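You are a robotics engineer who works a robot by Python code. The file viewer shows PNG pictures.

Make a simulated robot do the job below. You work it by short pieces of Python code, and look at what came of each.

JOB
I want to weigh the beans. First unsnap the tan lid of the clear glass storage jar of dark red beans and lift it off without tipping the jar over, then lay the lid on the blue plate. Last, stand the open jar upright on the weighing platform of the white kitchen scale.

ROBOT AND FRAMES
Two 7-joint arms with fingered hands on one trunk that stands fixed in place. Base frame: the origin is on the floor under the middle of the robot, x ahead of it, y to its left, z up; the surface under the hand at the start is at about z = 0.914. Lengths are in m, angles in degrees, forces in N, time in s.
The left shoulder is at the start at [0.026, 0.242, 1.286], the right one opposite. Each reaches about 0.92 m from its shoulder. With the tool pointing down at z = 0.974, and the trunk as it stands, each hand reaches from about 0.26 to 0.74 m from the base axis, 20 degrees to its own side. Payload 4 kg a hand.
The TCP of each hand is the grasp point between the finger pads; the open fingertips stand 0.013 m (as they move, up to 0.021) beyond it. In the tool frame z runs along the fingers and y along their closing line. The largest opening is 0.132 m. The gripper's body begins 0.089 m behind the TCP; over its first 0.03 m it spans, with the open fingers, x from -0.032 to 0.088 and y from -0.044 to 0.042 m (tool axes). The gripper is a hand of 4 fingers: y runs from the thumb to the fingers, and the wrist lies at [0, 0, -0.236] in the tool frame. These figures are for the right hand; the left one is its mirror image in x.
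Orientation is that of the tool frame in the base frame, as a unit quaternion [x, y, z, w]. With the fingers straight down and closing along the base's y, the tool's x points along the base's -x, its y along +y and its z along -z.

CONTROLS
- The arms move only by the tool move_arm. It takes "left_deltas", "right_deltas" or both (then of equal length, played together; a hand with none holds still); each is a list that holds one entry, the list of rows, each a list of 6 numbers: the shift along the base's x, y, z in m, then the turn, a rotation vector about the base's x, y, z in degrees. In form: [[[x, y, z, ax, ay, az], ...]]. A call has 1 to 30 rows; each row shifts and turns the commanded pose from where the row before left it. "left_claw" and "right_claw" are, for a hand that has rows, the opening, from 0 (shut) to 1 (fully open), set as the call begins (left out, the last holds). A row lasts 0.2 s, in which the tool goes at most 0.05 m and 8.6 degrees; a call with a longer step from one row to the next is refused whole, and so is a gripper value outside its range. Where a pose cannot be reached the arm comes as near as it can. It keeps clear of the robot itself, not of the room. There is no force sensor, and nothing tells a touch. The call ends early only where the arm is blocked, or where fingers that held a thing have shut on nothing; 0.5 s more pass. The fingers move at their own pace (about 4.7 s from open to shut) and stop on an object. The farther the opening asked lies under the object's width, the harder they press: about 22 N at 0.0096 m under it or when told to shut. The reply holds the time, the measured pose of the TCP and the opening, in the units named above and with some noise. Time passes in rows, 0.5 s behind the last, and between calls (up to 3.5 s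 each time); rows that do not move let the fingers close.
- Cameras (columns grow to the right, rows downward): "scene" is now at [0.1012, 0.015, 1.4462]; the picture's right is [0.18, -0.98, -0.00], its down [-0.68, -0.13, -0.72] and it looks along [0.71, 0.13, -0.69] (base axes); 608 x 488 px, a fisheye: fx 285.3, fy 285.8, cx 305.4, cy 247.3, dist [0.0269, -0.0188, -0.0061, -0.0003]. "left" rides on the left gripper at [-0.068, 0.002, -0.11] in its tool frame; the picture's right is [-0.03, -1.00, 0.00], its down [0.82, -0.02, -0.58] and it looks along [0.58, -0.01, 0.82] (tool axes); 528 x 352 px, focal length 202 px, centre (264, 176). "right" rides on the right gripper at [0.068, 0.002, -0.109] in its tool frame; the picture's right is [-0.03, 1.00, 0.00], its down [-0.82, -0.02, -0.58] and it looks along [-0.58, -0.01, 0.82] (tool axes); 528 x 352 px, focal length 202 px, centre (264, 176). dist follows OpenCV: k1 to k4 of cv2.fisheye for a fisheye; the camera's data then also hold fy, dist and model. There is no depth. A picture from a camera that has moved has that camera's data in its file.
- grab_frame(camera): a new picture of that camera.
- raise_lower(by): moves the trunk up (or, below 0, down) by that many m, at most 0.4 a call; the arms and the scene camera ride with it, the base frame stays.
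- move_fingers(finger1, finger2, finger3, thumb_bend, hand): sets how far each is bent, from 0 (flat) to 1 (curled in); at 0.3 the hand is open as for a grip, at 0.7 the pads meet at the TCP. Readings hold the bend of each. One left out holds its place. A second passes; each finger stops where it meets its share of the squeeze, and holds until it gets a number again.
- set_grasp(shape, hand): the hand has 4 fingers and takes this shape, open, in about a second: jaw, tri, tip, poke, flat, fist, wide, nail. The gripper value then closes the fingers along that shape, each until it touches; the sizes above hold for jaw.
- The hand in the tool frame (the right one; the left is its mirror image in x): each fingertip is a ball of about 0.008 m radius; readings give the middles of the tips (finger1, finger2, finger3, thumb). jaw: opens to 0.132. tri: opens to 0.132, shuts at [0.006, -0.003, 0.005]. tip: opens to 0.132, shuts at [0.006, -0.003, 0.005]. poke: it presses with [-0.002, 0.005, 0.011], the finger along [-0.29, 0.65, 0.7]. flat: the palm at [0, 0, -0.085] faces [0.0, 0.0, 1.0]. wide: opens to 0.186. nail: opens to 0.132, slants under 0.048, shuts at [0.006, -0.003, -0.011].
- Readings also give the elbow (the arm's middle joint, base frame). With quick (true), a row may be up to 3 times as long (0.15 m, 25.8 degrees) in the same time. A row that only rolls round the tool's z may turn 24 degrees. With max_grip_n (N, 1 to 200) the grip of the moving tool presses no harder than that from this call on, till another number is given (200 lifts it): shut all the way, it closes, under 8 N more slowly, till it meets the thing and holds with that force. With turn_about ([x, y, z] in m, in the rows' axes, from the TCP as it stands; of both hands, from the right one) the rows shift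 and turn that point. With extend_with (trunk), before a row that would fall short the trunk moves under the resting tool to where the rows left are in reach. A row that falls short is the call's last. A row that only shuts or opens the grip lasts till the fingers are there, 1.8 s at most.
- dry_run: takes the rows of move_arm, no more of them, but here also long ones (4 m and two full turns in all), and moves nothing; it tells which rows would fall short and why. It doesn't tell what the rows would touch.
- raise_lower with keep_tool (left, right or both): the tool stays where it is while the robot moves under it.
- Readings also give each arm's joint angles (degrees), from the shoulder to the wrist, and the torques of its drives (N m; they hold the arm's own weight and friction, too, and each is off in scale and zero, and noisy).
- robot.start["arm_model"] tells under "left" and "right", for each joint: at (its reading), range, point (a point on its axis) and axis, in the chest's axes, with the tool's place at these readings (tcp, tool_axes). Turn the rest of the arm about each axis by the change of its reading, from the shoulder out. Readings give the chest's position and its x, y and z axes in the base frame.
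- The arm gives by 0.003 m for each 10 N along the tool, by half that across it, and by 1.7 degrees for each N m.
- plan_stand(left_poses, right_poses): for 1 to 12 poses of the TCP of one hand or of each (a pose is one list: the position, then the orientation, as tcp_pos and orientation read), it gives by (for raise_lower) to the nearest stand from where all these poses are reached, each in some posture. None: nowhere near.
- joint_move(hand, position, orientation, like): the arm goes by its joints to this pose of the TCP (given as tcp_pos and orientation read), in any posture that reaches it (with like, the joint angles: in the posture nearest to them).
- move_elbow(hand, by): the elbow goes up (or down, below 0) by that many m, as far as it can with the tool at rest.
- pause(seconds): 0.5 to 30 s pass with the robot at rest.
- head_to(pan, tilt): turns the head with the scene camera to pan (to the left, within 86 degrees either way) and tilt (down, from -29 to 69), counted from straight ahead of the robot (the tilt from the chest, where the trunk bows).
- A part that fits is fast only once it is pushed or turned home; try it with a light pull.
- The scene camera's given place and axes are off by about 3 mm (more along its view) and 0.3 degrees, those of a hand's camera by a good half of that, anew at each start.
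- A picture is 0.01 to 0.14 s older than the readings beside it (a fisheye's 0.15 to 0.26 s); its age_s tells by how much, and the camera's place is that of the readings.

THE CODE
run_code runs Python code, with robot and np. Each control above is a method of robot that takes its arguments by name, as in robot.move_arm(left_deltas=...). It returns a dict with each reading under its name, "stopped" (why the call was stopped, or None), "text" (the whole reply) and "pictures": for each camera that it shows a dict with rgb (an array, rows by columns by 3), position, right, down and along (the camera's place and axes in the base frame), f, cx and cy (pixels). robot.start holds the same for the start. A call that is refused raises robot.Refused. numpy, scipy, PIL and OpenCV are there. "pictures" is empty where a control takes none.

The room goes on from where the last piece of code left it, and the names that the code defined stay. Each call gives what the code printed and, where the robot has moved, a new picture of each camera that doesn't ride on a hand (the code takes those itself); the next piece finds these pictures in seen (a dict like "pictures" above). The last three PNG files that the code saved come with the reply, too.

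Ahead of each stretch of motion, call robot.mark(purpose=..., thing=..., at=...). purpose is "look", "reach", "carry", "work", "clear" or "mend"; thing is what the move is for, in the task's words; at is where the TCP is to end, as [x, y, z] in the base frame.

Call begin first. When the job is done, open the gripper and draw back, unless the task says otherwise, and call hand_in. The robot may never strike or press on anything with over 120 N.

Request:
begin()

```text
The code runs in /workdir/runs/start0.
time_s: 0.0
left_tcp_pos: [0.4168, 0.222, 1.267]
left_orientation: [0.0, 1.0, 0.001, -0.001]
left_finger_gap: 0.1319
left_shape: jaw
left_bend: [0.3, 0.3, 0.3, 0.3]
left_fingertips: [[-0.0182, 0.0737, 0.0049], [0.0175, 0.0733, 0.0044], [0.0179, -0.074, 0.0046], [-0.0182, -0.0743, 0.0047]]
left_joint angles: [104.4, 47.0, -69.0, 108.9, -70.1, 115.2, -21.9]
left_joint torques: [16.0, -2.34, 6.7, -1.8, 0.32, -0.1, 0.02]
left_elbow: [0.2806, 0.4811, 1.357]
right_tcp_pos: [0.5528, -0.1735, 1.2923]
right_orientation: [0.0, 1.0, 0.0, -0.001]
right_finger_gap: 0.1321
right_shape: jaw
right_bend: [0.3, 0.3, 0.3, 0.3]
right_fingertips: [[0.0184, 0.0739, 0.0056], [-0.0173, 0.074, 0.0053], [-0.0183, -0.074, 0.0049], [0.0182, -0.0744, 0.0054]]
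right_joint angles: [108.0, 27.1, -75.4, 73.0, -81.3, 115.2, 139.7]
right_joint torques: [22.77, -0.42, 10.59, 1.88, -0.1, 0.16, 0.2]
right_elbow: [0.3354, -0.3734, 1.3884]
trunk travel left (down, up): [-0.512, 0.243]
chest position: [0.0072, 0.0001, 1.2851]
chest axes: [[0.9997, -0.0002, -0.0248], [0.0002, 1.0, 0.0], [0.0248, 0.0, 0.9997]]
head pan, tilt: [10.5, 43.5]
at 0 s; pictures: scene
```

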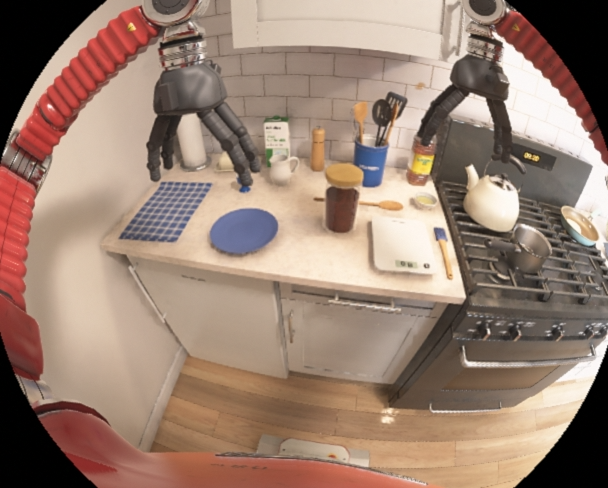

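```python
import cv2, json
from PIL import Image
from scipy.spatial.transform import Rotation as R
print(robot.start.keys())
print(robot.start['arm_model'])
def grab(c):
    r=robot.grab_frame(camera=c); return r['pictures'][c]
S0=grab('scene'); L0=grab('left'); R0=grab('right')
print({k:v for k,v in S0.items() if k!='rgb'})
print({k:v for k,v in L0.items() if k!='rgb'})
def crop(p,box,s,name):
    im=Image.fromarray(p['rgb']).crop(box); im=im.resize((im.width*s,im.height*s),Image.BICUBIC); im.save(name)
crop(S0,(280,130,460,290),6,'a.png')
crop(L0,(0,0,528,352),2,'b.png')
crop(R0,(0,0,528,352),2,'c.png')
```

```text
dict_keys(['stopped', 'text', 'time_s', 'left_tcp_pos', 'left_orientation', 'left_finger_gap', 'left_shape', 'left_bend', 'left_fingertips', 'left_joint angles', 'left_joint torques', 'left_elbow', 'right_tcp_pos', 'right_orientation', 'right_finger_gap', 'right_shape', 'right_bend', 'right_fingertips', 'right_joint angles', 'right_joint torques', 'right_elbow', 'trunk travel left (down, up)', 'chest position', 'chest axes', 'head pan, tilt', 'pictures', 'arm_model'])
{'left': {'at': [104.36, 46.96, -68.99, 108.86, -70.1, 115.21, -21.91], 'range': [[-66.0, 170.0], [-23.0, 147.0], [-147.0, 147.0], [2.0, 144.0], [-164.0, 164.0], [-115.0, 115.0], [-172.0, 172.0]], 'point': [[0.0188, 0.1704, 0.0015], [0.0188, 0.2424, 0.0015], [0.0889, 0.3199, 0.0195], [0.2702, 0.4811, 0.0775], [0.3293, 0.4085, 0.133], [0.402, 0.2222, 0.2294], [0.4033, 0.2222, 0.1745]], 'axis': [[0.0, -1.0, 0.0], [-0.2489, 0.0, 0.9685], [-0.6611, -0.7308, -0.1699], [0.4862, -0.2447, -0.8389], [-0.3272, 0.8392, -0.4344], [0.9274, 0.3734, 0.0229], [-0.0248, 0.0004, 0.9997]], 'slides': [False, False, False, False, False, False, False], 'tcp': [0.4078, 0.2221, -0.0068], 'tool_axes': [[-0.9997, -0.0004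, -0.0248], [-0.0003, 1.0, -0.0004], [0.0248, -0.0004, -0.9997]]}, 'right': {'at': [108.03, 27.1, -75.44, 72.97, -81.31, 115.2, 139.74], 'range': [[-66.0, 170.0], [-23.0, 147.0], [-147.0, 147.0], [2.0, 144.0], [-164.0, 164.0], [-115.0, 115.0], [-172.0, 172.0]], 'point': [[0.0188, -0.1704, 0.0015], [0.0188, -0.2424, 0.0015], [0.1086, -0.2907, 0.0308], [0.3285, -0.3769, 0.1108], [0.4104, -0.326, 0.1615], [0.5378, -0.1728, 0.2592], [0.5391, -0.1728, 0.2042]], 'axis': [[0.0, -1.0, 0.0], [0.3104, 0.0, -0.9506], [0.8462, -0.4556, 0.2763], [-0.4093, -0.2237, 0.8846], [0.574, 0.6905, 0.4402], [-0.7629, 0.6462, -0.0188], [0.0247, 0.0001, -0.9997]], 'slides': [False, False, False, False, False, False, False], 'tcp': [0.5436, -0.1728, 0.0229], 'tool_axes': [[-0.9997, -0.0001, -0.0247], [-0.0001, 1.0, 0.0001], [0.0247, 0.0001, -0.9997]]}}
{'position': array([0.1012, 0.015 , 1.4462]), 'right': array([ 1.826e-01, -9.832e-01, -2.000e-04]), 'down': array([-0.6775, -0.1257, -0.7247]), 'along': array([ 0.7125,  0.1324, -0.689 ]), 'f': 285.3, 'cx': 305.4, 'cy': 247.3, 'fy': 285.8, 'dist': array([ 0.0269, -0.0188, -0.0061, -0.0003]), 'model': 'fisheye', 'age_s': 0.221}
{'position': array([0.4845, 0.2233, 1.375 ]), 'right': array([ 2.770e-02, -9.996e-01,  5.000e-04]), 'down': array([-0.8155, -0.0224,  0.5782]), 'along': array([-0.5781, -0.0164, -0.8158]), 'f': 202.0, 'cx': 264.0, 'cy': 176.0, 'age_s': 0.1}
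at 0 s; pictures: a.png, b.png, c.png
```

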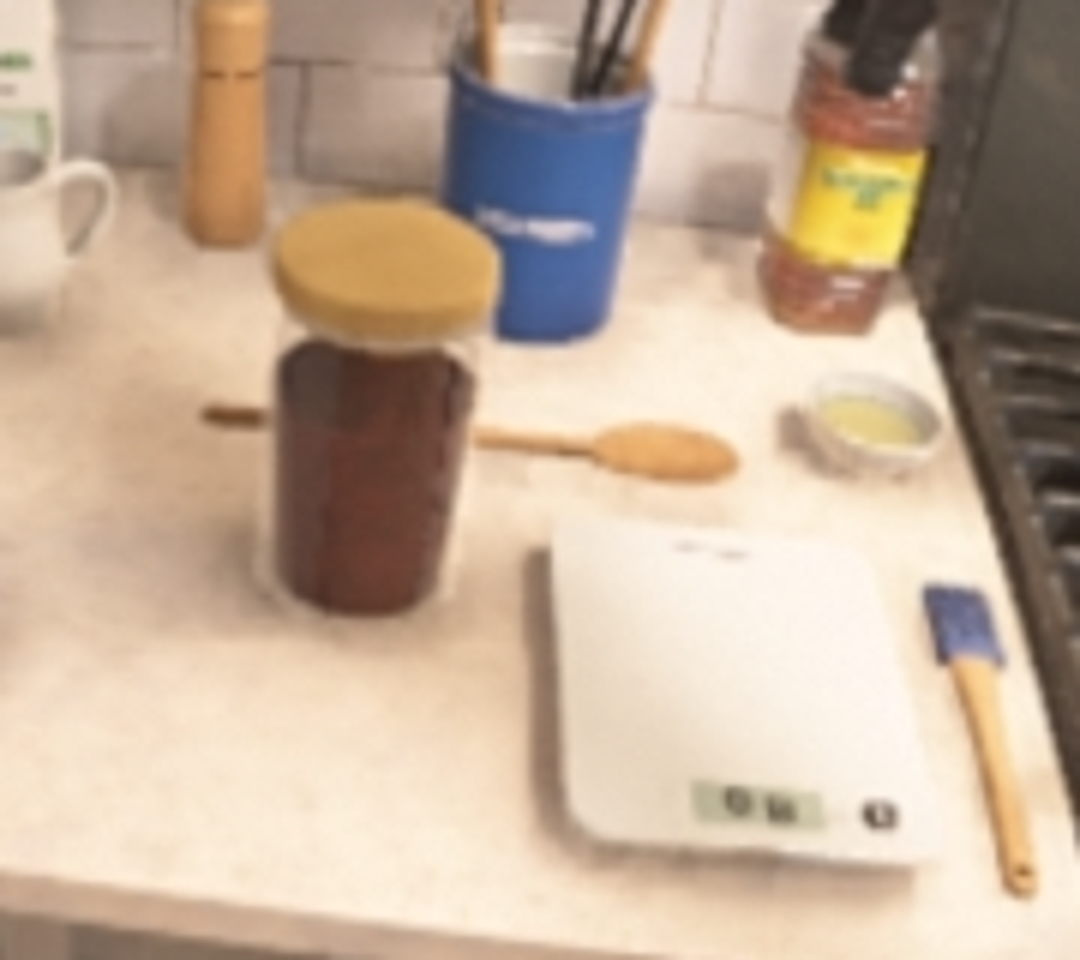

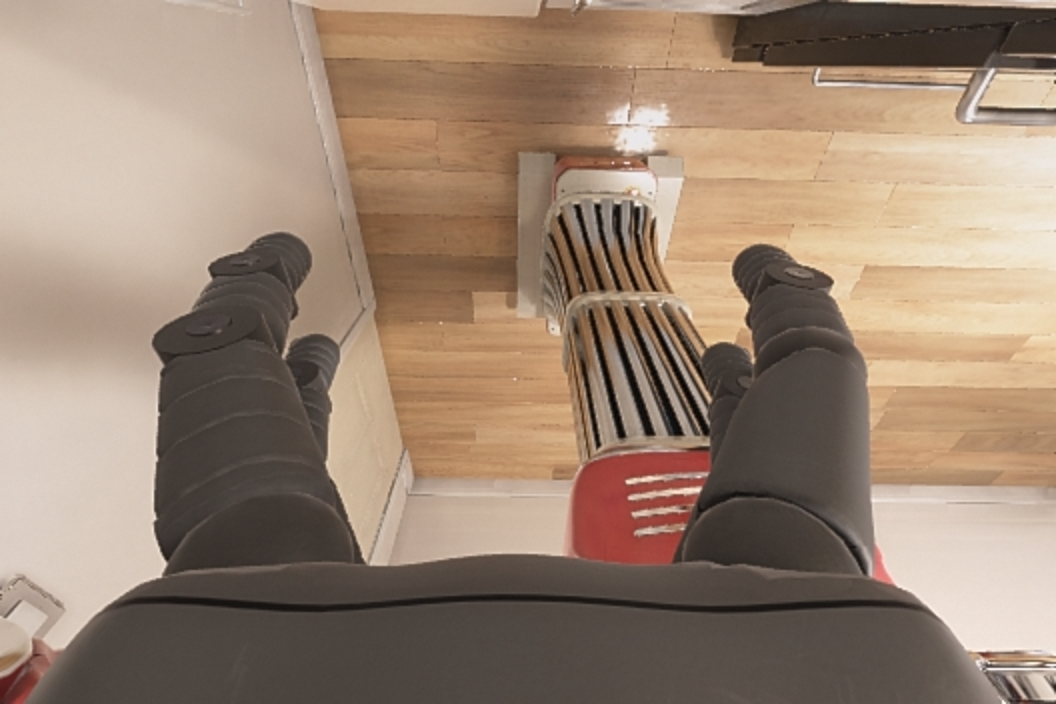

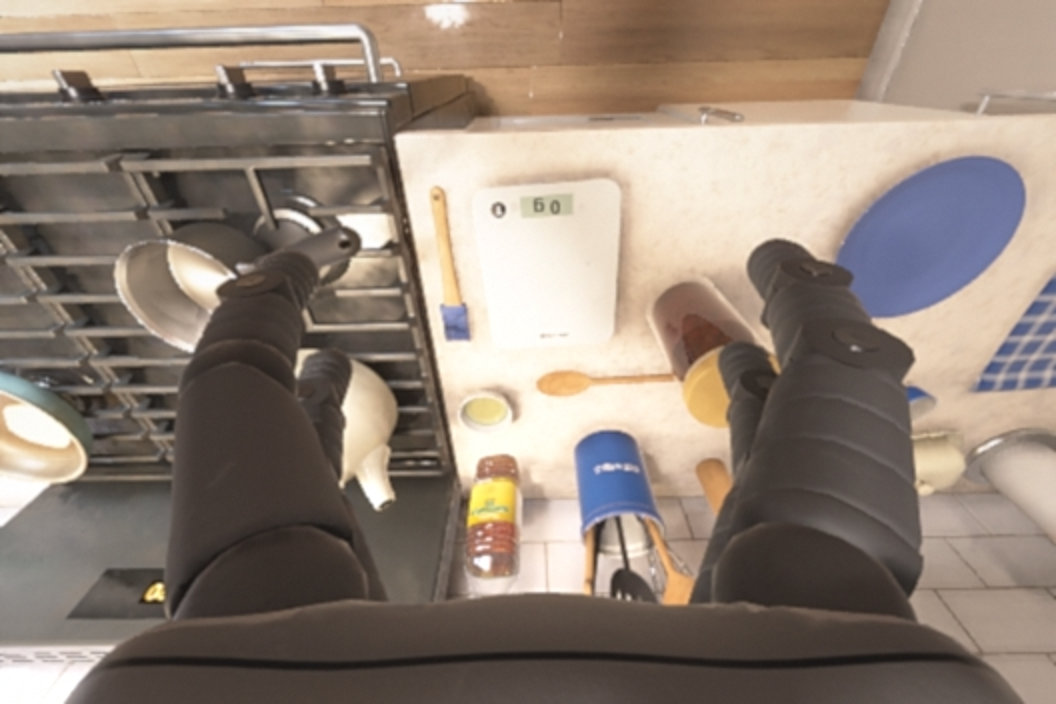

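```python
def ray(p,u,v):
    if p.get('model')=='fisheye':
        K=np.array([[p['f'],0,p['cx']],[0,p['fy'],p['cy']],[0,0,1]])
        x,y=cv2.fisheye.undistortPoints(np.array([[[u,v]]],float),K,np.array(p['dist'],float))[0,0]
    else:
        x=(u-p['cx'])/p['f']; y=(v-p['cy'])/p['f']
    d=x*np.array(p['right'])+y*np.array(p['down'])+np.array(p['along'])
    return np.array(p['position']),d/np.linalg.norm(d)
def onz(p,u,v,z=0.914):
    o,d=ray(p,u,v); return o+d*(z-o[2])/d[2]
def proj(p,P):
    P=np.atleast_2d(P)-np.array(p['position'])
    c=np.stack([P@p['right'],P@p['down'],P@p['along']],1)
    if p.get('model')=='fisheye':
        r=np.hypot(c[:,0],c[:,1]); th=np.arctan2(r,c[:,2]); k=p['dist']
        td=th*(1+k[0]*th**2+k[1]*th**4+k[2]*th**6+k[3]*th**8)
        return np.stack([p['cx']+p['f']*td*c[:,0]/r,p['cy']+p['fy']*td*c[:,1]/r],1)
    return np.stack([p['cx']+p['f']*c[:,0]/c[:,2],p['cy']+p['f']*c[:,1]/c[:,2]],1)
def tri(obs):
    A=np.zeros((3,3));b=np.zeros(3);rs=[ray(*o) for o in obs]
    for o,d in rs:
        M=np.eye(3)-np.outer(d,d);A+=M;b+=M@o
    X=np.linalg.solve(A,b)
    return X,[float(np.linalg.norm(np.cross(X-o,d))) for o,d in rs]
np.set_printoptions(precision=4,suppress=True)
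def avg(c,n=8):
    ps=[grab(c) for _ in range(n)]
    p=dict(ps[-1]); p['rgb']=np.mean([q['rgb'].astype(float) for q in ps],0).round().astype(np.uint8)
    for k in ('position','right','down','along'): p[k]=np.mean([q[k] for q in ps],0)
    return p
S0=avg('scene'); R0=avg('right')
crop(S0,(310,150,380,245),11,'a.png')
crop(R0,(220,75,400,225),6,'b.png')
crop(S0,(190,150,460,300),4,'c.png')
```

```text
at 0 s; pictures: a.png, b.png, c.png
```

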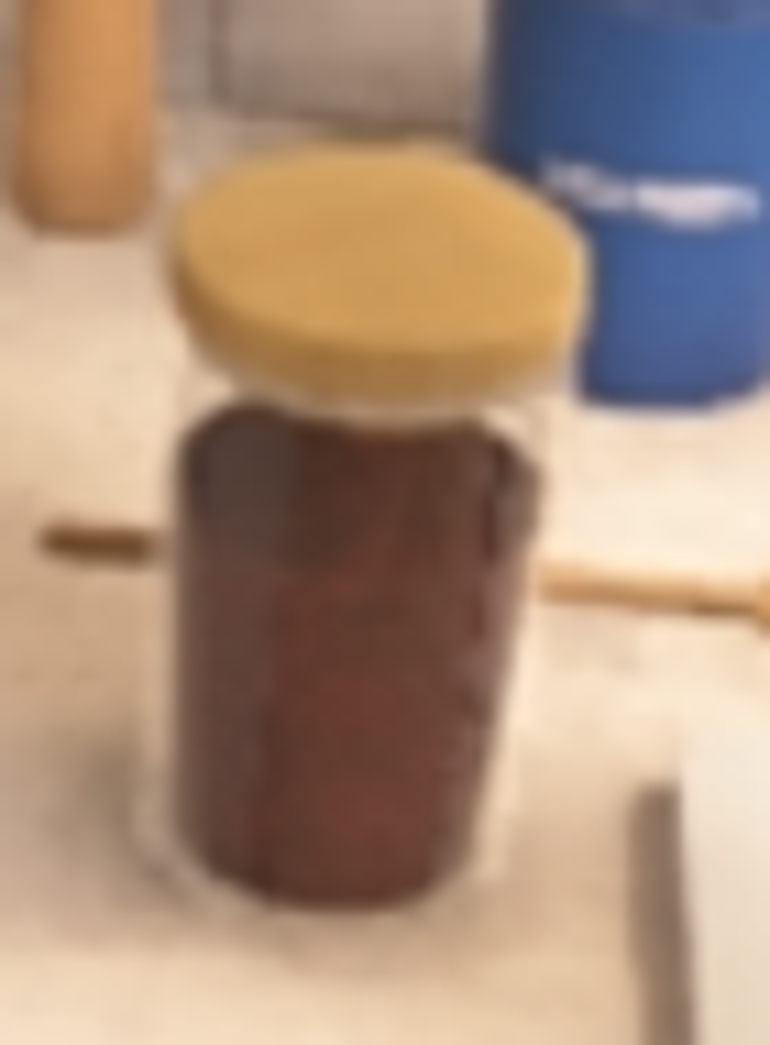

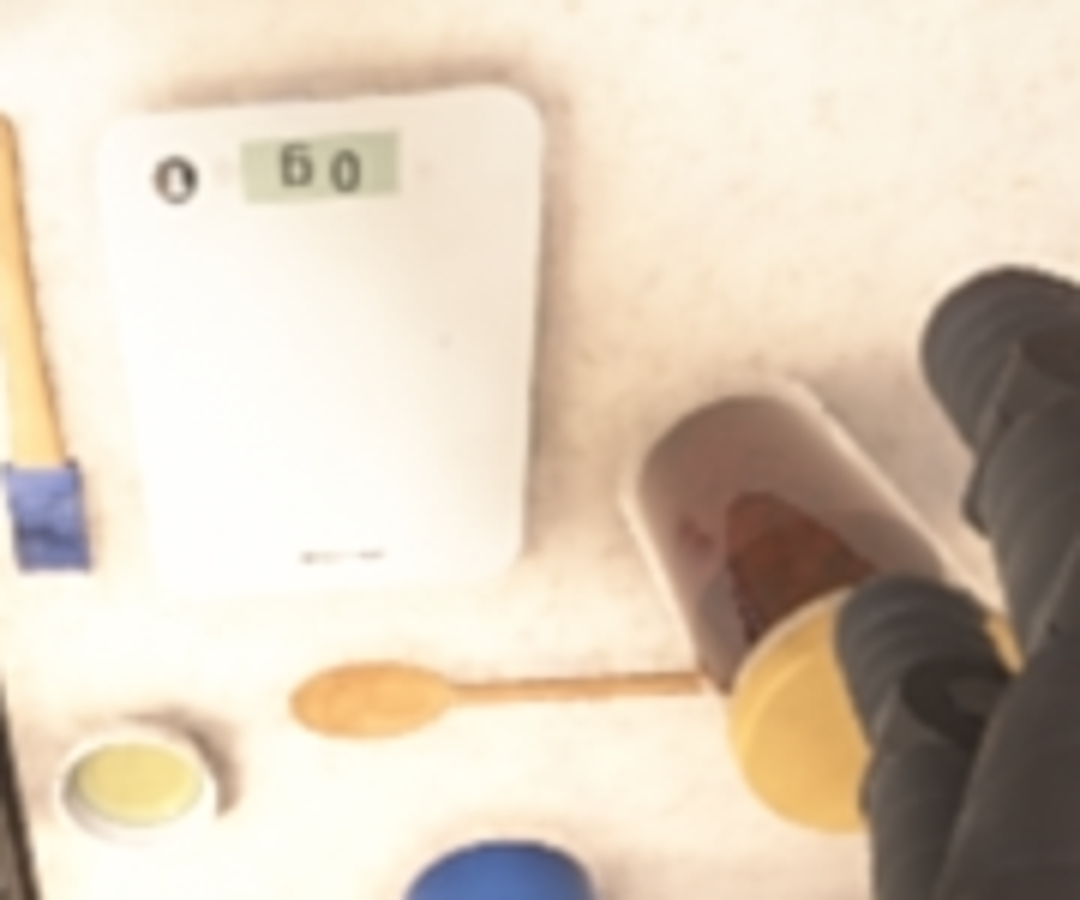

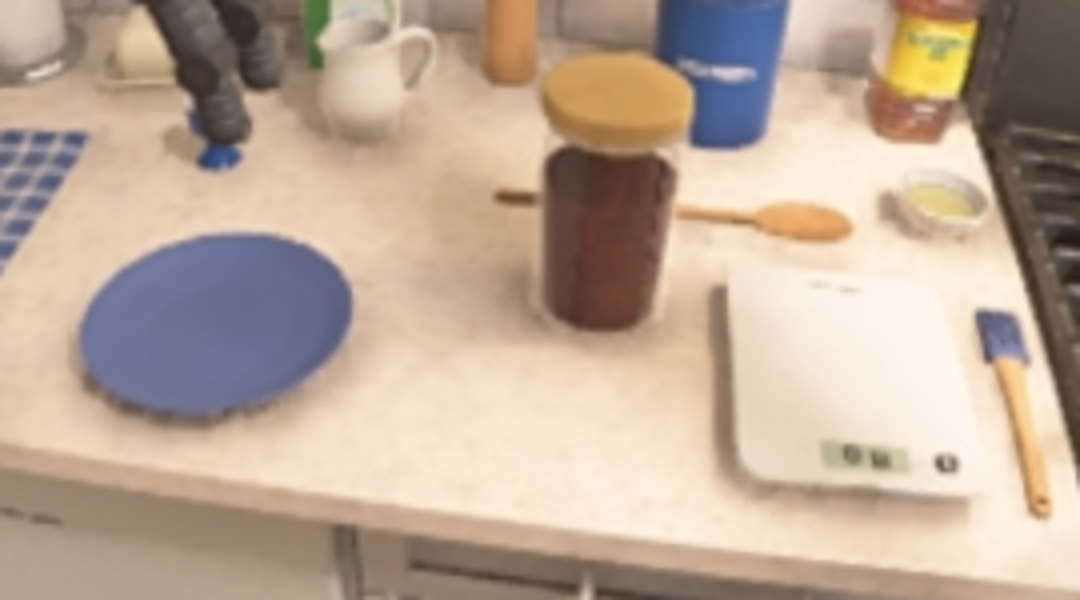

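```python
from scipy.optimize import least_squares
sa=lambda X,Y:(S0,310+X/11-.5,150+Y/11-.5)
rb=lambda X,Y:(R0,220+X/6-.5,75+Y/6-.5)
sc=lambda X,Y:(S0,190+X/4-.5,150+Y/4-.5)
print('button',tri([sc(946,463),rb(176,179)]))
print('zero',tri([sc(852,454),rb(346,171)]))
print('logo',tri([sc(835,288),rb(343,556)]))
print('spoon tip',tri([sc(852,226),rb(290,705)]))
print('oil',tri([sc(940,200),rb(138,783)]))
print('brush end',tri([sc(1040,504),(R0,437/2-.5,197/2-.5)]))
for z in (0.93,):
    for q in [(100,120),(540,80),(522,575),(165,600)]: print('scale',onz(*rb(*q),z))
    for q in [(728,265),(935,280),(987,497),(735,480)]: print('scale s',onz(*sc(*q),z))
pl=[(80,335),(110,278),(170,245),(240,233),(310,250),(352,300),(330,355),(270,398),(190,415),(120,395)]
def fitc(P):
    P=np.array(P)[:,:2]
    r=least_squares(lambda x:np.linalg.norm(P-x[:2],axis=1)-x[2],[*P.mean(0),.05]); return r.x,np.abs(r.fun).max()
plr=[(R0,u/2-.5,v/2-.5) for u,v in [(975,156),(1025,195),(1000,252),(950,295),(890,316),(850,232),(900,183)]]
for z in (0.914,0.925,0.935,0.945): print('plate',z,fitc([onz(*sc(*q),z) for q in pl]),fitc([onz(*q,z) for q in plr]))
lt=[(175,240),(215,183),(290,152),(380,146),(470,163),(545,205),(587,270),(545,322),(470,343),(380,346),(290,330),(210,290)]
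ltr=[(750,760),(760,720),(790,675),(830,640),(770,805),(810,828),(850,832)]
for z in (1.06,1.07,1.08,1.09,1.10,1.11): print('lid',z,fitc([onz(*sa(*q),z) for q in lt]),fitc([onz(*rb(*q),z) for q in ltr]))
print('base',fitc([onz(*sa(*q),.917) for q in [(140,810),(170,870),(230,905),(320,925),(420,915),(480,885),(510,840)]]))
print('base',fitc([onz(*rb(*q),.917) for q in [(620,495),(635,445),(680,402),(740,380),(795,382)]]))
print('edge',onz(*sc(0,445)),onz(*sc(1000,578)))
```

```text
button (array([ 0.6127, -0.2049,  0.9412]), [0.0033230598409384996, 0.003323059840938463])
zero (array([ 0.6121, -0.1419,  0.939 ]), [0.0031442666865124577, 0.003144266686512523])
logo (array([ 0.7831, -0.141 ,  0.9382]), [0.0034606027320631255, 0.0034606027320633146])
spoon tip (array([ 0.877 , -0.1647,  0.9316]), [0.005315963486700256, 0.005315963486700104])
oil (array([ 0.9156, -0.243 ,  0.9451]), [0.005684692627021054, 0.005684692627021261])
brush end (array([ 0.6007, -0.2743,  0.9274]), [0.0033374410281871683, 0.003337441028187215])
scale [ 0.5924 -0.2354  0.93  ]
scale [ 0.5825 -0.0742  0.93  ]
scale [ 0.7987 -0.06    0.93  ]
scale [ 0.8088 -0.2273  0.93  ]
scale s [ 0.8083 -0.0581  0.93  ]
scale s [ 0.8257 -0.2245  0.93  ]
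scale s [ 0.5998 -0.2321  0.93  ]
scale s [ 0.5874 -0.0652  0.93  ]
plate 0.914 (array([0.6983, 0.314 , 0.1028]), np.float64(0.0022763446269556398)) (array([0.6751, 0.3144, 0.1007]), np.float64(0.0010857536043615834))
plate 0.925 (array([0.686 , 0.3078, 0.1007]), np.float64(0.0022292950382714893)) (array([0.6707, 0.3034, 0.0985]), np.float64(0.0010611940944196402))
plate 0.935 (array([0.6747, 0.3022, 0.0988]), np.float64(0.0021865226860829506)) (array([0.6668, 0.2935, 0.0964]), np.float64(0.0010388672673499882))
plate 0.945 (array([0.6635, 0.2966, 0.0968]), np.float64(0.0021437503329952007)) (array([0.6628, 0.2835, 0.0943]), np.float64(0.0010165404404871292))
lid 1.06 (array([0.8267, 0.0378, 0.0538]), np.float64(0.002058566365761315)) (array([0.7834, 0.0564, 0.0547]), np.float64(0.0009751492830833777))
lid 1.07 (array([0.8079, 0.0372, 0.0524]), np.float64(0.0020052632485369065)) (array([0.7746, 0.0498, 0.0531]), np.float64(0.0009464937067154913))
lid 1.08 (array([0.7891, 0.0366, 0.051 ]), np.float64(0.0019519590288712627)) (array([0.7658, 0.0431, 0.0515]), np.float64(0.0009178381315923315))
lid 1.09 (array([0.7703, 0.0361, 0.0496]), np.float64(0.001898655941520458)) (array([0.7569, 0.0364, 0.0499]), np.float64(0.0008891825548971721))
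lid 1.1 (array([0.7515, 0.0355, 0.0482]), np.float64(0.0018453528540517544)) (array([0.7481, 0.0297, 0.0483]), np.float64(0.000860526979175838))
lid 1.11 (array([0.7327, 0.0349, 0.0469]), np.float64(0.0017920497663102691)) (array([0.7393, 0.0231, 0.0467]), np.float64(0.0008318714025585122))
base (array([0.7719, 0.0376, 0.0511]), np.float64(0.0008922102588084582))
base (array([0.7591, 0.0344, 0.0513]), np.float64(0.0004794170972368325))
edge [0.5421 0.417  0.914 ] [ 0.5474 -0.2396  0.914 ]
at 0 s; pictures: none, as the robot has not moved
```

```python
def ori_side(yaw,tilt,camup=True):
    a,t=np.radians([yaw,tilt])
    z=np.array([np.cos(a)*np.cos(t),np.sin(a)*np.cos(t),-np.sin(t)])
    x=np.array([np.cos(a)*np.sin(t),np.sin(a)*np.sin(t),np.cos(t)])
    if not camup:x=-x
    return R.from_matrix(np.stack([x,np.cross(z,x),z],1))
DOWN=R.from_quat([0,1,0,0])
def ori_down(yaw): return R.from_euler('z',yaw,degrees=True)*DOWN
def pose(p,r): return [float(v) for v in list(p)+list(r.as_quat())]
for yaw in (0,-30,-90):
    r=robot.plan_stand(left_poses=[pose([.762,.036,1.085],ori_down(yaw)),pose([.762,.036,1.14],ori_down(yaw)),pose([.67,.3,.94],ori_down(yaw))])
    print(yaw,r['text'])
for cu in (True,False):
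  for yaw in (20,45):
    r=robot.plan_stand(right_poses=[pose([.77,.04,.99],ori_side(yaw,10,cu)),pose([.72,-.145,1.03],ori_side(yaw,10,cu))])
    print(cu,yaw,r['text'])
# finger geometry from left cam
Tl=R.from_quat(robot.start['left_orientation']); pl0=np.array(robot.start['left_tcp_pos'])
for nm,(u,v) in dict(tip=(278,262),j3=(245,262),j2=(205,330),base=(260,570),ttip=(765,270),tj=(797,275),t2=(810,365),tb=(770,560)).items():
    o,d=ray(L0,u/2,v/2); o=Tl.inv().apply(o-pl0); d=Tl.inv().apply(d)
    x=-.018 if 'tip' in nm else -.029
    print(nm,o+d*(x-o[0])/d[0])
print('wall',onz(*sc(600,52)),onz(*sc(820,72)))
for uv in [(233,46),(350,52),(455,62),(350,45)]:
    o,d=ray(S0,*uv); print([o+d*(x-o[0])/d[0] for x in (.82,1.15)])
crop(S0,(100,0,560,250),2,'a.png')
```

```text
0 by: None
-30 by: None
-90 by: None
True 20 by: -0.2
True 45 by: -0.3
False 20 by: -0.2
False 45 by: -0.3
tip [-0.018   0.0743  0.0057]
j3 [-0.029   0.0654 -0.0201]
j2 [-0.029   0.0558 -0.0491]
base [-0.029   0.0251 -0.0893]
ttip [-0.018  -0.0738  0.0088]
tj [-0.029  -0.0635 -0.0197]
t2 [-0.029  -0.0457 -0.0556]
tb [-0.029  -0.0231 -0.0878]
wall [1.1756 0.0715 0.914 ] [ 1.1914 -0.1591  0.914 ]
[array([0.82  , 0.3318, 1.4097]), array([1.15  , 0.4773, 1.3929])]
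[array([0.82  , 0.0436, 1.3911]), array([1.15  , 0.0568, 1.3659])]
[array([ 0.82  , -0.2062,  1.4075]), array([ 1.15  , -0.3077,  1.3897])]
[array([0.82  , 0.0444, 1.4085]), array([1.15  , 0.0579, 1.3913])]
at 0 s; pictures: scene, a.png
```

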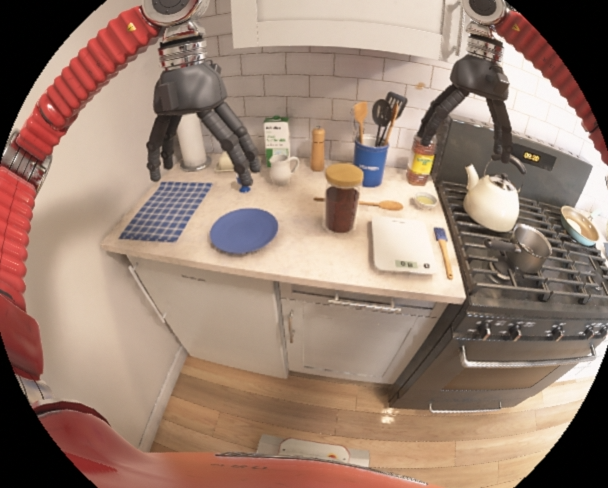

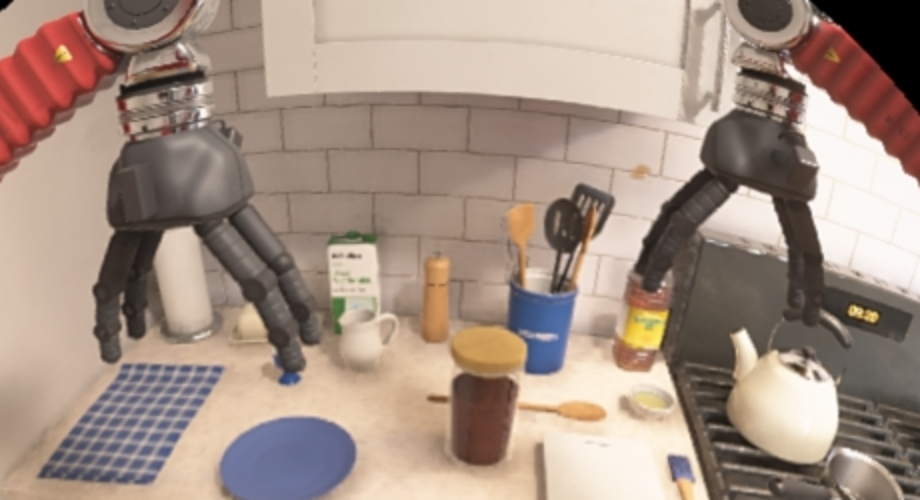

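```python
def ori_tilt(az,lean,roll=0):
    # fingers down, leaning so they point outward along azimuth az
    return R.from_euler('z',az,degrees=True)*R.from_euler('y',-lean,degrees=True)*R.from_euler('z',roll,degrees=True)*DOWN
for lean in (0,5,10,15,20,25,30,40,50,60,75,90):
    r=robot.plan_stand(left_poses=[pose([.762,.036,1.085],ori_tilt(-16,lean))])
    r2=robot.plan_stand(left_poses=[pose([.67,.30,.94],ori_tilt(0,lean))])
    r3=robot.plan_stand(left_poses=[pose([.762,.036,1.085],ori_tilt(-16,lean))],right_poses=[pose([.77,.04,.99],ori_side(22,10))])
    print(lean,r['text'],r2['text'],r3['text'])
for x in (.66,.68,.70,.72,.74):
    print(x,robot.plan_stand(left_poses=[pose([x,.036,1.085],ori_tilt(-16,0))])['text'])
r=robot.dry_run(left_deltas=[[[.345,-.186,-.18,0,0,0]]]);print(r['text'])
```

```text
0 by: None by: -0.2 by: None
5 by: None by: -0.2 by: None
10 by: None by: -0.2 by: None
15 by: None by: -0.2 by: None
20 by: None by: -0.2 by: None
25 by: None by: -0.1 by: None
30 by: 0.0 by: 0.0 by: -0.1
40 by: -0.1 by: 0.0 by: -0.2
50 by: -0.1 by: 0.0 by: -0.2
60 by: -0.1 by: 0.0 by: -0.2
75 by: -0.1 by: 0.0 by: -0.2
90 by: -0.1 by: 0.0 by: -0.2
0.66 by: None
0.68 by: None
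0.7 by: None
0.72 by: None
0.74 by: None
left hand would fall short: row 1 (row 1: the arm is stretched; short by 0.094 m and 0.0 degrees; no clear posture reaches the last pose from here; with extend_with the robot looks for a place from which the rows are in reach)
left fingertips at the last pose, as now bent (base frame): [[0.778, 0.11, 1.083], [0.742, 0.11, 1.083], [0.742, -0.038, 1.083], [0.778, -0.038, 1.083]]
at 0 s; pictures: scene
```

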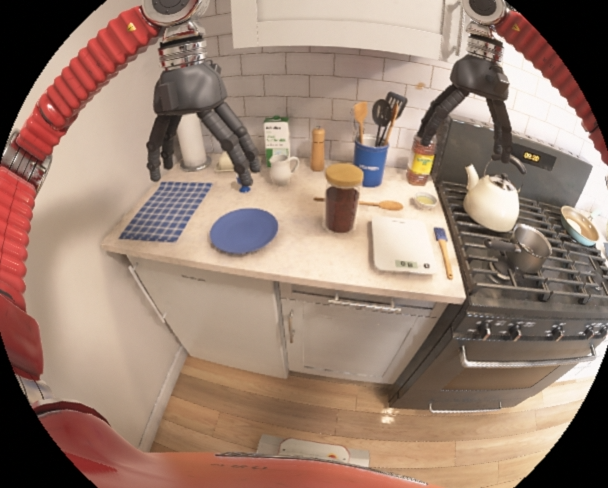

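```python
AM=robot.start['arm_model']; last=robot.start
def fk(h,q,st=None):
    st=st or last; m=AM[h]; Rm=np.eye(3); t=np.zeros(3); pts=[]
    for i in range(7):
        p=np.array(m['point'][i]); a=np.array(m['axis'][i]); a=a/np.linalg.norm(a)
        pts.append(Rm@p+t)
        Ri=R.from_rotvec(a*np.radians(q[i]-m['at'][i])).as_matrix()
        t=t+Rm@(p-Ri@p); Rm=Rm@Ri
    C=np.array(st['chest axes']).T; c=np.array(st['chest position'])
    return C@(Rm@np.array(m['tcp'])+t)+c, R.from_matrix(C@Rm@np.array(m['tool_axes']).T), [C@p+c for p in pts]
def ik(h,p,r,q0,w=2e-5):
    lo,hi=np.array(AM[h]['range']).T; q0=np.clip(q0,lo+.01,hi-.01)
    def f(q):
        P,Rr,_=fk(h,q); return np.r_[P-p,.2*(Rr*r.inv()).as_rotvec(),w*(q-q0)]
    s=least_squares(f,q0,bounds=(lo,hi)); return s.x,np.linalg.norm(s.fun[:6])
CMD={h:[np.array(robot.start[h+'_tcp_pos']),R.from_quat(robot.start[h+'_orientation'])] for h in('left','right')}
def rows(h,path):
    p,r=CMD[h]; out=[]
    for P,Q in path:
        out.append([float(v) for v in np.r_[P-p,np.degrees((Q*r.inv()).as_rotvec())]]); p,r=P,Q
    return out
def ease(n,a=.15):
    t=(np.arange(n)+.5)/n; v=np.minimum(1,np.minimum(t,1-t)/a); return np.cumsum(v)/v.sum()
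def bez(Ps,s):
    Ps=[np.array(p,float) for p in Ps]
    while len(Ps)>1: Ps=[a+(b-a)*s for a,b in zip(Ps[:-1],Ps[1:])]
    return Ps[0]
J=np.array([.760,.035,0])
def appr(yaw,sgn,tilt=4,n=30,back=.13,z=1.04):
    d=np.array([np.cos(np.radians(yaw)),np.sin(np.radians(yaw)),0])
    P1=J-back*d+[0,0,z]; P0=CMD['right'][0]
    return [(bez([P0,P0+[.03,0,-.12],P1-.06*d+[0,0,.03],P1],s),ori_tilt(yaw,(90-tilt)*s,-yaw+(sgn*180+yaw)*s)) for s in ease(n,.08)]
print(tri([(S0,490,244),(R0,172,120)]))
for yaw in (20,30,40):
  for sgn in (1,-1):
    path=appr(yaw,sgn); rw=rows('right',path)
    print(yaw,sgn,max(np.linalg.norm(x[3:]) for x in rw))
    try: print(robot.dry_run(right_deltas=[rw])['text'])
    except robot.Refused as e: print(e)
    q=np.array(last['right_joint angles'])
    for i,(P,Q) in enumerate(path):
        q,e=ik('right',P,Q,q)
        if i%6==5: print('  ',i,q.round(0),round(e,4),fk('right',q)[2][3])
```

```text
(array([ 0.606 , -0.3389,  1.0465]), [9.30838339302687e-05, 9.308383393021388e-05])
20 1 7.868084927140518
right hand would fall short: row 22, 23, 24, 25, 26, 27, 28, 29 (row 22: joint 5 at its end (1 is at the shoulder); short by 0.007 m and 5.0 degrees; another posture of the arm reaches the last pose; with extend_with the robot looks for a place from which the rows are in reach)
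right fingertips at the last pose, as now bent (base frame): [[0.668, -0.076, 1.059], [0.665, -0.077, 1.024], [0.615, 0.062, 1.024], [0.617, 0.063, 1.059]]
   5 [100.  36. -74.  92. -91.  99. 111.] 0.0 [ 0.3244 -0.4265  1.3408]
   11 [  92.   42.  -79.  110. -111.   78.   80.] 0.0 [ 0.3099 -0.455   1.2963]
   17 [  87.   41.  -91.  117. -143.   63.   58.] 0.0 [ 0.3137 -0.4489  1.2638]
   23 [  12.  -23.   -0.  112. -164.   57.  -90.] 0.0278 [ 0.1173 -0.104   0.9723]
   29 [   9.  -22.   -6.  102. -164.   31. -125.] 0.0 [ 0.1017 -0.1089  0.9661]
20 -1 6.564965891422447
right hand would fall short: row 9, 10, 11, 12, 13, 14, 15, 16, 17, 18, 19, 20, 22 (row 9: joint 3, 7 at its end (1 is at the shoulder); short by 0.014 m and 7.0 degrees; another posture of the arm reaches the last pose; with extend_with the robot looks for a place from which the rows are in reach)
right fingertips at the last pose, as now bent (base frame): [[0.668, -0.076, 1.06], [0.665, -0.077, 1.024], [0.615, 0.062, 1.024], [0.617, 0.063, 1.059]]
   5 [ 121.   36. -104.   92.  -75.   81.  172.] 0.0001 [ 0.293  -0.4277  1.4286]
   11 [ 138.   26. -147.   97.  -36.   31.  172.] 0.061 [ 0.2653 -0.385   1.506 ]
   17 [ 125.   25. -138.  117.   32.  -40.  137.] 0.0 [ 0.3111 -0.3739  1.4514]
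   23 [  94.   30. -119.  113.   -1.  -60.  172.] 0.0 [ 0.3472 -0.3932  1.288 ]
   29 [ 46.  27. -70. 102. -31. -47. 172.] 0.0 [ 0.2618 -0.3793  1.059 ]
30 1 8.201329834247343
every row is in reach
right fingertips at the last pose, as now bent (base frame): [[0.689, -0.09, 1.06], [0.686, -0.092, 1.024], [0.613, 0.036, 1.024], [0.615, 0.038, 1.059]]
   5 [ 99.  37. -73.  91. -90.  98. 108.] 0.0 [ 0.3226 -0.4306  1.3364]
   11 [  89.   44.  -75.  108. -106.   75.   71.] 0.0 [ 0.2995 -0.4684  1.2842]
   17 [  82.   46.  -84.  115. -135.   53.   43.] 0.0 [ 0.289  -0.4768  1.2443]
   23 [  39.   32.  -49.  111. -164.   45.  -18.] 0.0001 [ 0.2331 -0.4116  1.0529]
   29 [  22.   13.  -29.  100. -164.   25.  -84.] 0.0 [ 0.1709 -0.3082  0.969 ]
30 -1 6.248986813744685
right hand would fall short: row 9, 10, 11, 12, 13, 14, 15, 16, 17, 18 (row 9: joint 3, 7 at its end (1 is at the shoulder); short by 0.003 m and 2.0 degrees; another posture of the arm reaches the last pose; with extend_with the robot looks for a place from which the rows are in reach)
right fingertips at the last pose, as now bent (base frame): [[0.689, -0.09, 1.06], [0.686, -0.092, 1.024], [0.613, 0.036, 1.024], [0.615, 0.038, 1.059]]
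   5 [100.  37. -74.  91. -89.  97. 171.] 0.0 [ 0.3213 -0.4315  1.3405]
   11 [ 138.   29. -147.   99.  -38.   30.  172.] 0.0396 [ 0.2615 -0.3975  1.5015]
   17 [ 126.   31. -141.  115.   27.  -26.  134.] 0.0 [ 0.2971 -0.4067  1.4456]
   23 [  90.   39. -114.  111.   -6.  -41.  166.] 0.0 [ 0.3177 -0.4436  1.2685]
   29 [ 46.  34. -68. 100. -28. -29. 172.] 0.0 [ 0.2522 -0.4138  1.0731]
40 1 8.536866145407494
every row is in reach
right fingertips at the last pose, as now bent (base frame): [[0.711, -0.101, 1.06], [0.709, -0.102, 1.024], [0.614, 0.011, 1.024], [0.616, 0.013, 1.059]]
   5 [ 98.  37. -72.  90. -88.  98. 105.] 0.0 [ 0.322  -0.4325  1.3326]
   11 [  87.   46.  -72.  104. -100.   73.   61.] 0.0 [ 0.2938 -0.4748  1.2734]
   17 [  77.   49.  -77.  109. -119.   46.   23.] 0.0 [ 0.2733 -0.4903  1.2289]
   23 [  65.   46.  -80.  105. -158.   23.   -0.] 0.0 [ 0.2686 -0.4753  1.1729]
   29 [  40.   33.  -54.   94. -164.    9.  -57.] 0.0 [ 0.2324 -0.4153  1.055 ]
40 -1 5.938191408283117
right hand would fall short: row 11, 12, 13, 14, 15, 17 (row 11: joint 3, 7 at its end (1 is at the shoulder); short by 0.011 m and 5.0 degrees; another posture of the arm reaches the last pose; with extend_with the robot looks for a place from which the rows are in reach)
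right fingertips at the last pose, as now bent (base frame): [[0.711, -0.101, 1.06], [0.709, -0.102, 1.024], [0.614, 0.011, 1.024], [0.616, 0.013, 1.059]]
   5 [100.  37. -74.  90. -87.  97. 168.] 0.0 [ 0.3204 -0.4337  1.3375]
   11 [ 138.   30. -147.   99.  -39.   29.  172.] 0.0175 [ 0.2592 -0.4059  1.4978]
   17 [ 128.   32. -147.  109.   16.  -10.  141.] 0.0001 [ 0.289  -0.4164  1.4488]
   23 [  86.   45. -107.  105.   -7.  -21.  160.] 0.0 [ 0.2947 -0.4716  1.2519]
   29 [ 48.  37. -66.  94. -25. -10. 172.] 0.0 [ 0.2509 -0.4327  1.0883]
at 0 s; pictures: scene
```

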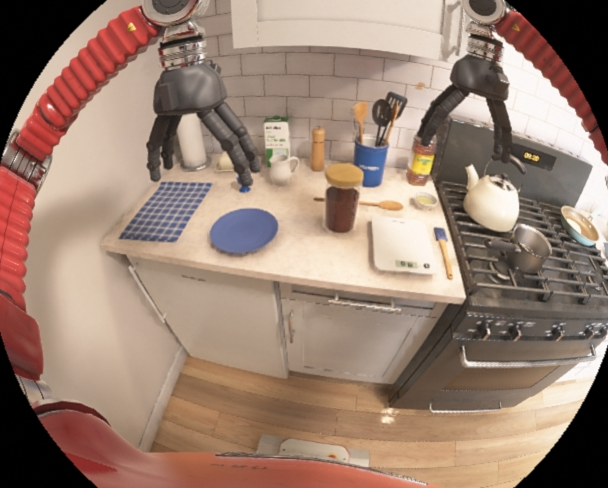

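```python
def ik_q1(h,p,r,q0,q1):
    def f(q):
        P,Rr,_=fk(h,np.r_[q1,q]); return np.r_[P-p,.2*(Rr*r.inv()).as_rotvec()]
    s=least_squares(f,q0[1:]); return np.r_[q1,s.x],np.linalg.norm(s.fun)
for nm,P,yaw in [('pre',[.638,-.01,1.04],20),('grasp',[.77,.038,1.015],20),('hold',[.645,.06,1.03],25),('scale',[.72,-.143,1.04],10),('back',[.6,-.165,1.06],10)]:
    print(nm)
    for q1 in (15,25,35,45,55,65):
        q,e=ik_q1('right',np.array(P),ori_side(yaw,4),np.array([40,25,-60,90,-30,-40,165.]),q1)
        print('  ',q.round(0),round(e,4),fk('right',q)[2][3])
```

```text
pre
   [ 15.  -1. -24. 102.  -7. -29. 101.] 0.0 [ 0.1366 -0.2237  0.9494]
   [ 25.  14. -42. 102. -24. -34. 138.] 0.0 [ 0.1863 -0.3103  0.9769]
   [ 35.  23. -56. 102. -29. -41. 157.] 0.0 [ 0.2264 -0.3547  1.0157]
   [ 45.  27. -70. 102. -31. -46. 171.] 0.0 [ 0.2597 -0.3787  1.0565]
   [ 55.  29. -82. 102. -31. -51. 182.] 0.0 [ 0.2883 -0.3896  1.0979]
   [ 65.  30. -95. 102. -30. -56. 192.] 0.0 [ 0.3137 -0.3905  1.1404]
grasp
   [ 15. -30.   0.  84.  22. -15.  39.] 0.0908 [ 0.1281 -0.0657  0.9957]
   [ 25. -25.   0.  73.  22. -15.  45.] 0.041 [ 0.1827 -0.0933  1.0048]
   [ 35. -13. -15.  62.  -1. -12.  88.] 0.0 [ 0.2404 -0.1541  1.0175]
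   [ 45.   3. -48.  62. -39. -20. 162.] 0.0 [ 0.2853 -0.2378  1.0438]
   [ 55.   9. -70.  62. -40. -29. 185.] 0.0 [ 0.3171 -0.2688  1.0849]
   [ 65.  11. -89.  62. -37. -35. 201.] 0.0 [ 0.3425 -0.2782  1.1297]
hold
   [ 15. -13. -20.  93.   5. -25.  78.] 0.0 [ 0.1347 -0.1502  0.9611]
   [ 25.   4. -40.  93. -20. -28. 127.] 0.0 [ 0.1896 -0.248   0.9713]
   [ 35.  13. -55.  93. -29. -35. 152.] 0.0 [ 0.2345 -0.2985  1.0045]
   [ 45.  18. -69.  93. -32. -41. 169.] 0.0 [ 0.2718 -0.3261  1.0443]
   [ 55.  21. -82.  93. -32. -46. 182.] 0.0 [ 0.3034 -0.3388  1.0869]
   [ 65.  21. -96.  93. -31. -52. 193.] 0.0 [ 0.3304 -0.3397  1.1319]
scale
   [ 15. -11.   0.  96.  15. -23.  66.] 0.0337 [ 0.1378 -0.1769  0.9557]
   [ 25.  12. -22.  91. -12. -27. 120.] 0.0 [ 0.1919 -0.3014  0.978 ]
   [ 35.  26. -44.  91. -26. -33. 156.] 0.0 [ 0.2255 -0.3784  1.0261]
   [ 45.  33. -61.  91. -30. -39. 174.] 0.0 [ 0.252  -0.4113  1.071 ]
   [ 55.  36. -76.  92. -31. -43. 186.] 0.0 [ 0.2746 -0.4267  1.1126]
   [ 65.  37. -90.  92. -30. -48. 197.] 0.0 [ 0.2951 -0.4312  1.1527]
back
   [ 15.  31. -32. 118. -22. -40. 142.] 0.0 [ 0.1251 -0.408   0.9884]
   [ 25.  41. -47. 118. -28. -46. 161.] 0.0 [ 0.1589 -0.4553  1.0353]
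   [ 35.  46. -60. 118. -30. -51. 172.] 0.0 [ 0.1854 -0.4784  1.0746]
   [ 45.  49. -72. 118. -31. -55. 180.] 0.0 [ 0.2079 -0.4903  1.1091]
   [ 55.  50. -84. 118. -32. -59. 188.] 0.0 [ 0.2281 -0.4955  1.1412]
   [ 65.  50. -96. 118. -31. -62. 194.] 0.0 [ 0.2474 -0.4954  1.1727]
at 0 s; pictures: none, as the robot has not moved
```

```python
for nm,P,yaw in [('pre',[.638,-.01,1.05],20),('grasp',[.77,.038,1.015],20),('hold',[.645,.06,1.03],20),('scale',[.72,-.143,1.04],8),('back',[.6,-.165,1.08],8)]:
    print(nm)
    for q1 in (35,45,55,65,75,85):
        q,e=ik_q1('right',np.array(P),ori_side(yaw,15,False),np.array([50,25,-60,90,-10,-40,-10.]),q1)
        print('  ',q.round(0),round(e,4),fk('right',q)[2][3])
q0=np.array(last['right_joint angles'])
qt,e=ik_q1('right',np.array([.628,-.013,1.055]),ori_side(20,15,False),np.array([50,25,-60,90,-10,-40,-10.]),62)
for s in np.linspace(0,1,11):
    P,Q,pts=fk('right',q0+(qt-q0)*s); print(round(s,1),P,Q.apply([0,0,1]),Q.apply([0,1,0]),pts[5])
for yaw,tilt in((20,15),(30,15),(40,15),(30,20)):
    path=appr(yaw,0,tilt,n=16,z=1.05); rw=rows('right',path)
    print(yaw,tilt,robot.dry_run(right_deltas=[rw])['text'])
```

```text
pre
   [ 35.  19. -49. 106.  -7. -51. -45.] 0.0 [ 0.2323 -0.3357  1.0129]
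   [ 45.  25. -62. 106.  -8. -53. -30.] 0.0 [ 0.2648 -0.3698  1.0567]
   [ 55.  29. -74. 106.  -9. -54. -17.] 0.0 [ 0.2914 -0.388   1.101 ]
   [ 65.  30. -87. 106.  -9. -56.  -6.] 0.0 [ 0.3137 -0.3951  1.1454]
   [ 75.  30. -99. 106.  -9. -57.   5.] 0.0 [ 0.3329 -0.3929  1.1909]
   [  85.   28. -112.  106.   -8.  -58.   17.] 0.0 [ 0.3492 -0.3809  1.2387]
grasp
   [  35.  -23.    0.   67.    2.  -29. -112.] 0.0044 [ 0.2314 -0.102   1.033 ]
   [ 45.   1. -41.  66.  -7. -30. -55.] 0.0 [ 0.2869 -0.2258  1.0461]
   [ 55.   8. -63.  66.  -9. -32. -28.] 0.0 [ 0.3192 -0.2671  1.0878]
   [ 65.  12. -81.  66. -10. -34.  -8.] 0.0 [ 0.3438 -0.2838  1.1337]
   [  75.   12. -100.   66.   -9.  -36.   10.] 0.0 [ 0.3628 -0.2833  1.1819]
   [  85.    8. -118.   66.   -8.  -37.   29.] 0.0 [ 0.376  -0.2657  1.2324]
hold
   [ 35.   8. -50.  96. -15. -50. -44.] 0.0 [ 0.2381 -0.2685  1.0028]
   [ 45.  14. -64.  96. -14. -53. -29.] 0.0 [ 0.2768 -0.3037  1.0427]
   [ 55.  18. -77.  96. -13. -55. -16.] 0.0 [ 0.3085 -0.3224  1.0869]
   [ 65.  19. -89.  96. -11. -58.  -3.] 0.0 [ 0.3346 -0.3287  1.1337]
   [  75.   18. -102.   96.   -9.  -59.    8.] 0.0 [ 0.3556 -0.3239  1.1828]
   [  85.   15. -115.   96.   -6.  -61.   21.] 0.0 [ 0.3712 -0.3068  1.2348]
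scale
   [ 35.  22. -37.  94.  -6. -45. -48.] 0.0 [ 0.2324 -0.3553  1.0204]
   [ 45.  30. -54.  94.  -7. -46. -29.] 0.0 [ 0.258  -0.4002  1.069 ]
   [ 55.  35. -69.  94.  -8. -48. -15.] 0.0 [ 0.2788 -0.4219  1.1137]
   [ 65.  37. -83.  94.  -8. -49.  -3.] 0.0 [ 0.2969 -0.431   1.1559]
   [ 75.  37. -97.  94.  -8. -50.   8.] 0.0 [ 0.3133 -0.4309  1.1977]
   [  85.   35. -112.   94.   -8.  -52.   20.] 0.0 [ 0.3291 -0.4213  1.2409]
back
   [ 35.  42. -49. 123.  -7. -61. -29.] 0.0 [ 0.1966 -0.4621  1.0658]
   [ 45.  47. -62. 123.  -8. -62. -19.] 0.0 [ 0.2166 -0.4824  1.1073]
   [ 55.  50. -74. 123.  -8. -63. -10.] 0.0 [ 0.2333 -0.4929  1.1441]
   [ 65.  51. -86. 123.  -8. -64.  -2.] 0.0 [ 0.2482 -0.4973  1.1786]
   [ 75.  51. -97. 123.  -8. -65.   5.] 0.0 [ 0.2623 -0.4967  1.2126]
   [  85.   49. -109.  123.   -8.  -66.   13.] 0.0 [ 0.2763 -0.491   1.248 ]
0.0 [ 0.551  -0.1726  1.2944] [-0.0003  0.0006 -1.    ] [-0.0013  1.      0.0006] [ 0.5512 -0.1727  1.5308]
0.1 [ 0.5597 -0.0957  1.2555] [ 0.0097  0.2768 -0.9609] [-0.329   0.9083  0.2583] [ 0.5574 -0.1612  1.4827]
0.2 [ 0.5571 -0.0225  1.2357] [-0.007   0.5405 -0.8413] [-0.5716  0.6882  0.4468] [ 0.5588 -0.1502  1.4346]
0.3 [0.5518 0.0393 1.2331] [-0.0147  0.7583 -0.6517] [-0.7278  0.4388  0.527 ] [ 0.5553 -0.14    1.3871]
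0.4 [0.5518 0.0839 1.2413] [ 0.0201  0.9067 -0.4212] [-0.8232  0.2541  0.5077] [ 0.5471 -0.1305  1.3409]
0.5 [0.5621 0.1085 1.2508] [ 0.1177  0.9742 -0.1926] [-0.8794  0.1924  0.4355] [ 0.5343 -0.1218  1.2963]
0.6 [0.583  0.1132 1.2509] [ 0.2782  0.9604 -0.0131] [-0.8938  0.2638  0.3627] [ 0.5173 -0.1139  1.254 ]
0.7 [0.6095 0.0999 1.2329] [0.479  0.8744 0.0779] [-0.8445  0.4347  0.3128] [ 0.4963 -0.1068  1.2144]
0.8 [0.6325 0.072  1.1922] [0.6806 0.7302 0.0597] [-0.7159  0.6456  0.2658] [ 0.4717 -0.1006  1.178 ]
0.9 [0.6417 0.0332 1.1304] [ 0.8368  0.5439 -0.0627] [-0.5275  0.8316  0.1739] [ 0.4439 -0.0954  1.1451]
1.0 [ 0.628 -0.013  1.055] [ 0.9077  0.3304 -0.2588] [-0.342   0.9397  0.    ] [ 0.4134 -0.0911  1.1161]
20 15 right hand would fall short: row 14, 15, 16 (row 14: joint 5, 7 at its end (1 is at the shoulder); short by 0.016 m and 6.0 degrees; another posture of the arm reaches the last pose; with extend_with the robot looks for a place from which the rows are in reach)
right fingertips at the last pose, as now bent (base frame): [[0.611, 0.061, 1.033], [0.62, 0.064, 1.068], [0.671, -0.075, 1.068], [0.662, -0.078, 1.033]]
30 15 every row is in reach
right fingertips at the last pose, as now bent (base frame): [[0.609, 0.035, 1.033], [0.617, 0.04, 1.068], [0.691, -0.089, 1.068], [0.683, -0.093, 1.033]]
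40 15 every row is in reach
right fingertips at the last pose, as now bent (base frame): [[0.612, 0.009, 1.033], [0.619, 0.015, 1.068], [0.714, -0.098, 1.068], [0.707, -0.104, 1.033]]
30 20 every row is in reach
right fingertips at the last pose, as now bent (base frame): [[0.608, 0.034, 1.033], [0.618, 0.04, 1.067], [0.692, -0.088, 1.067], [0.682, -0.094, 1.033]]
at 0 s; pictures: scene
```

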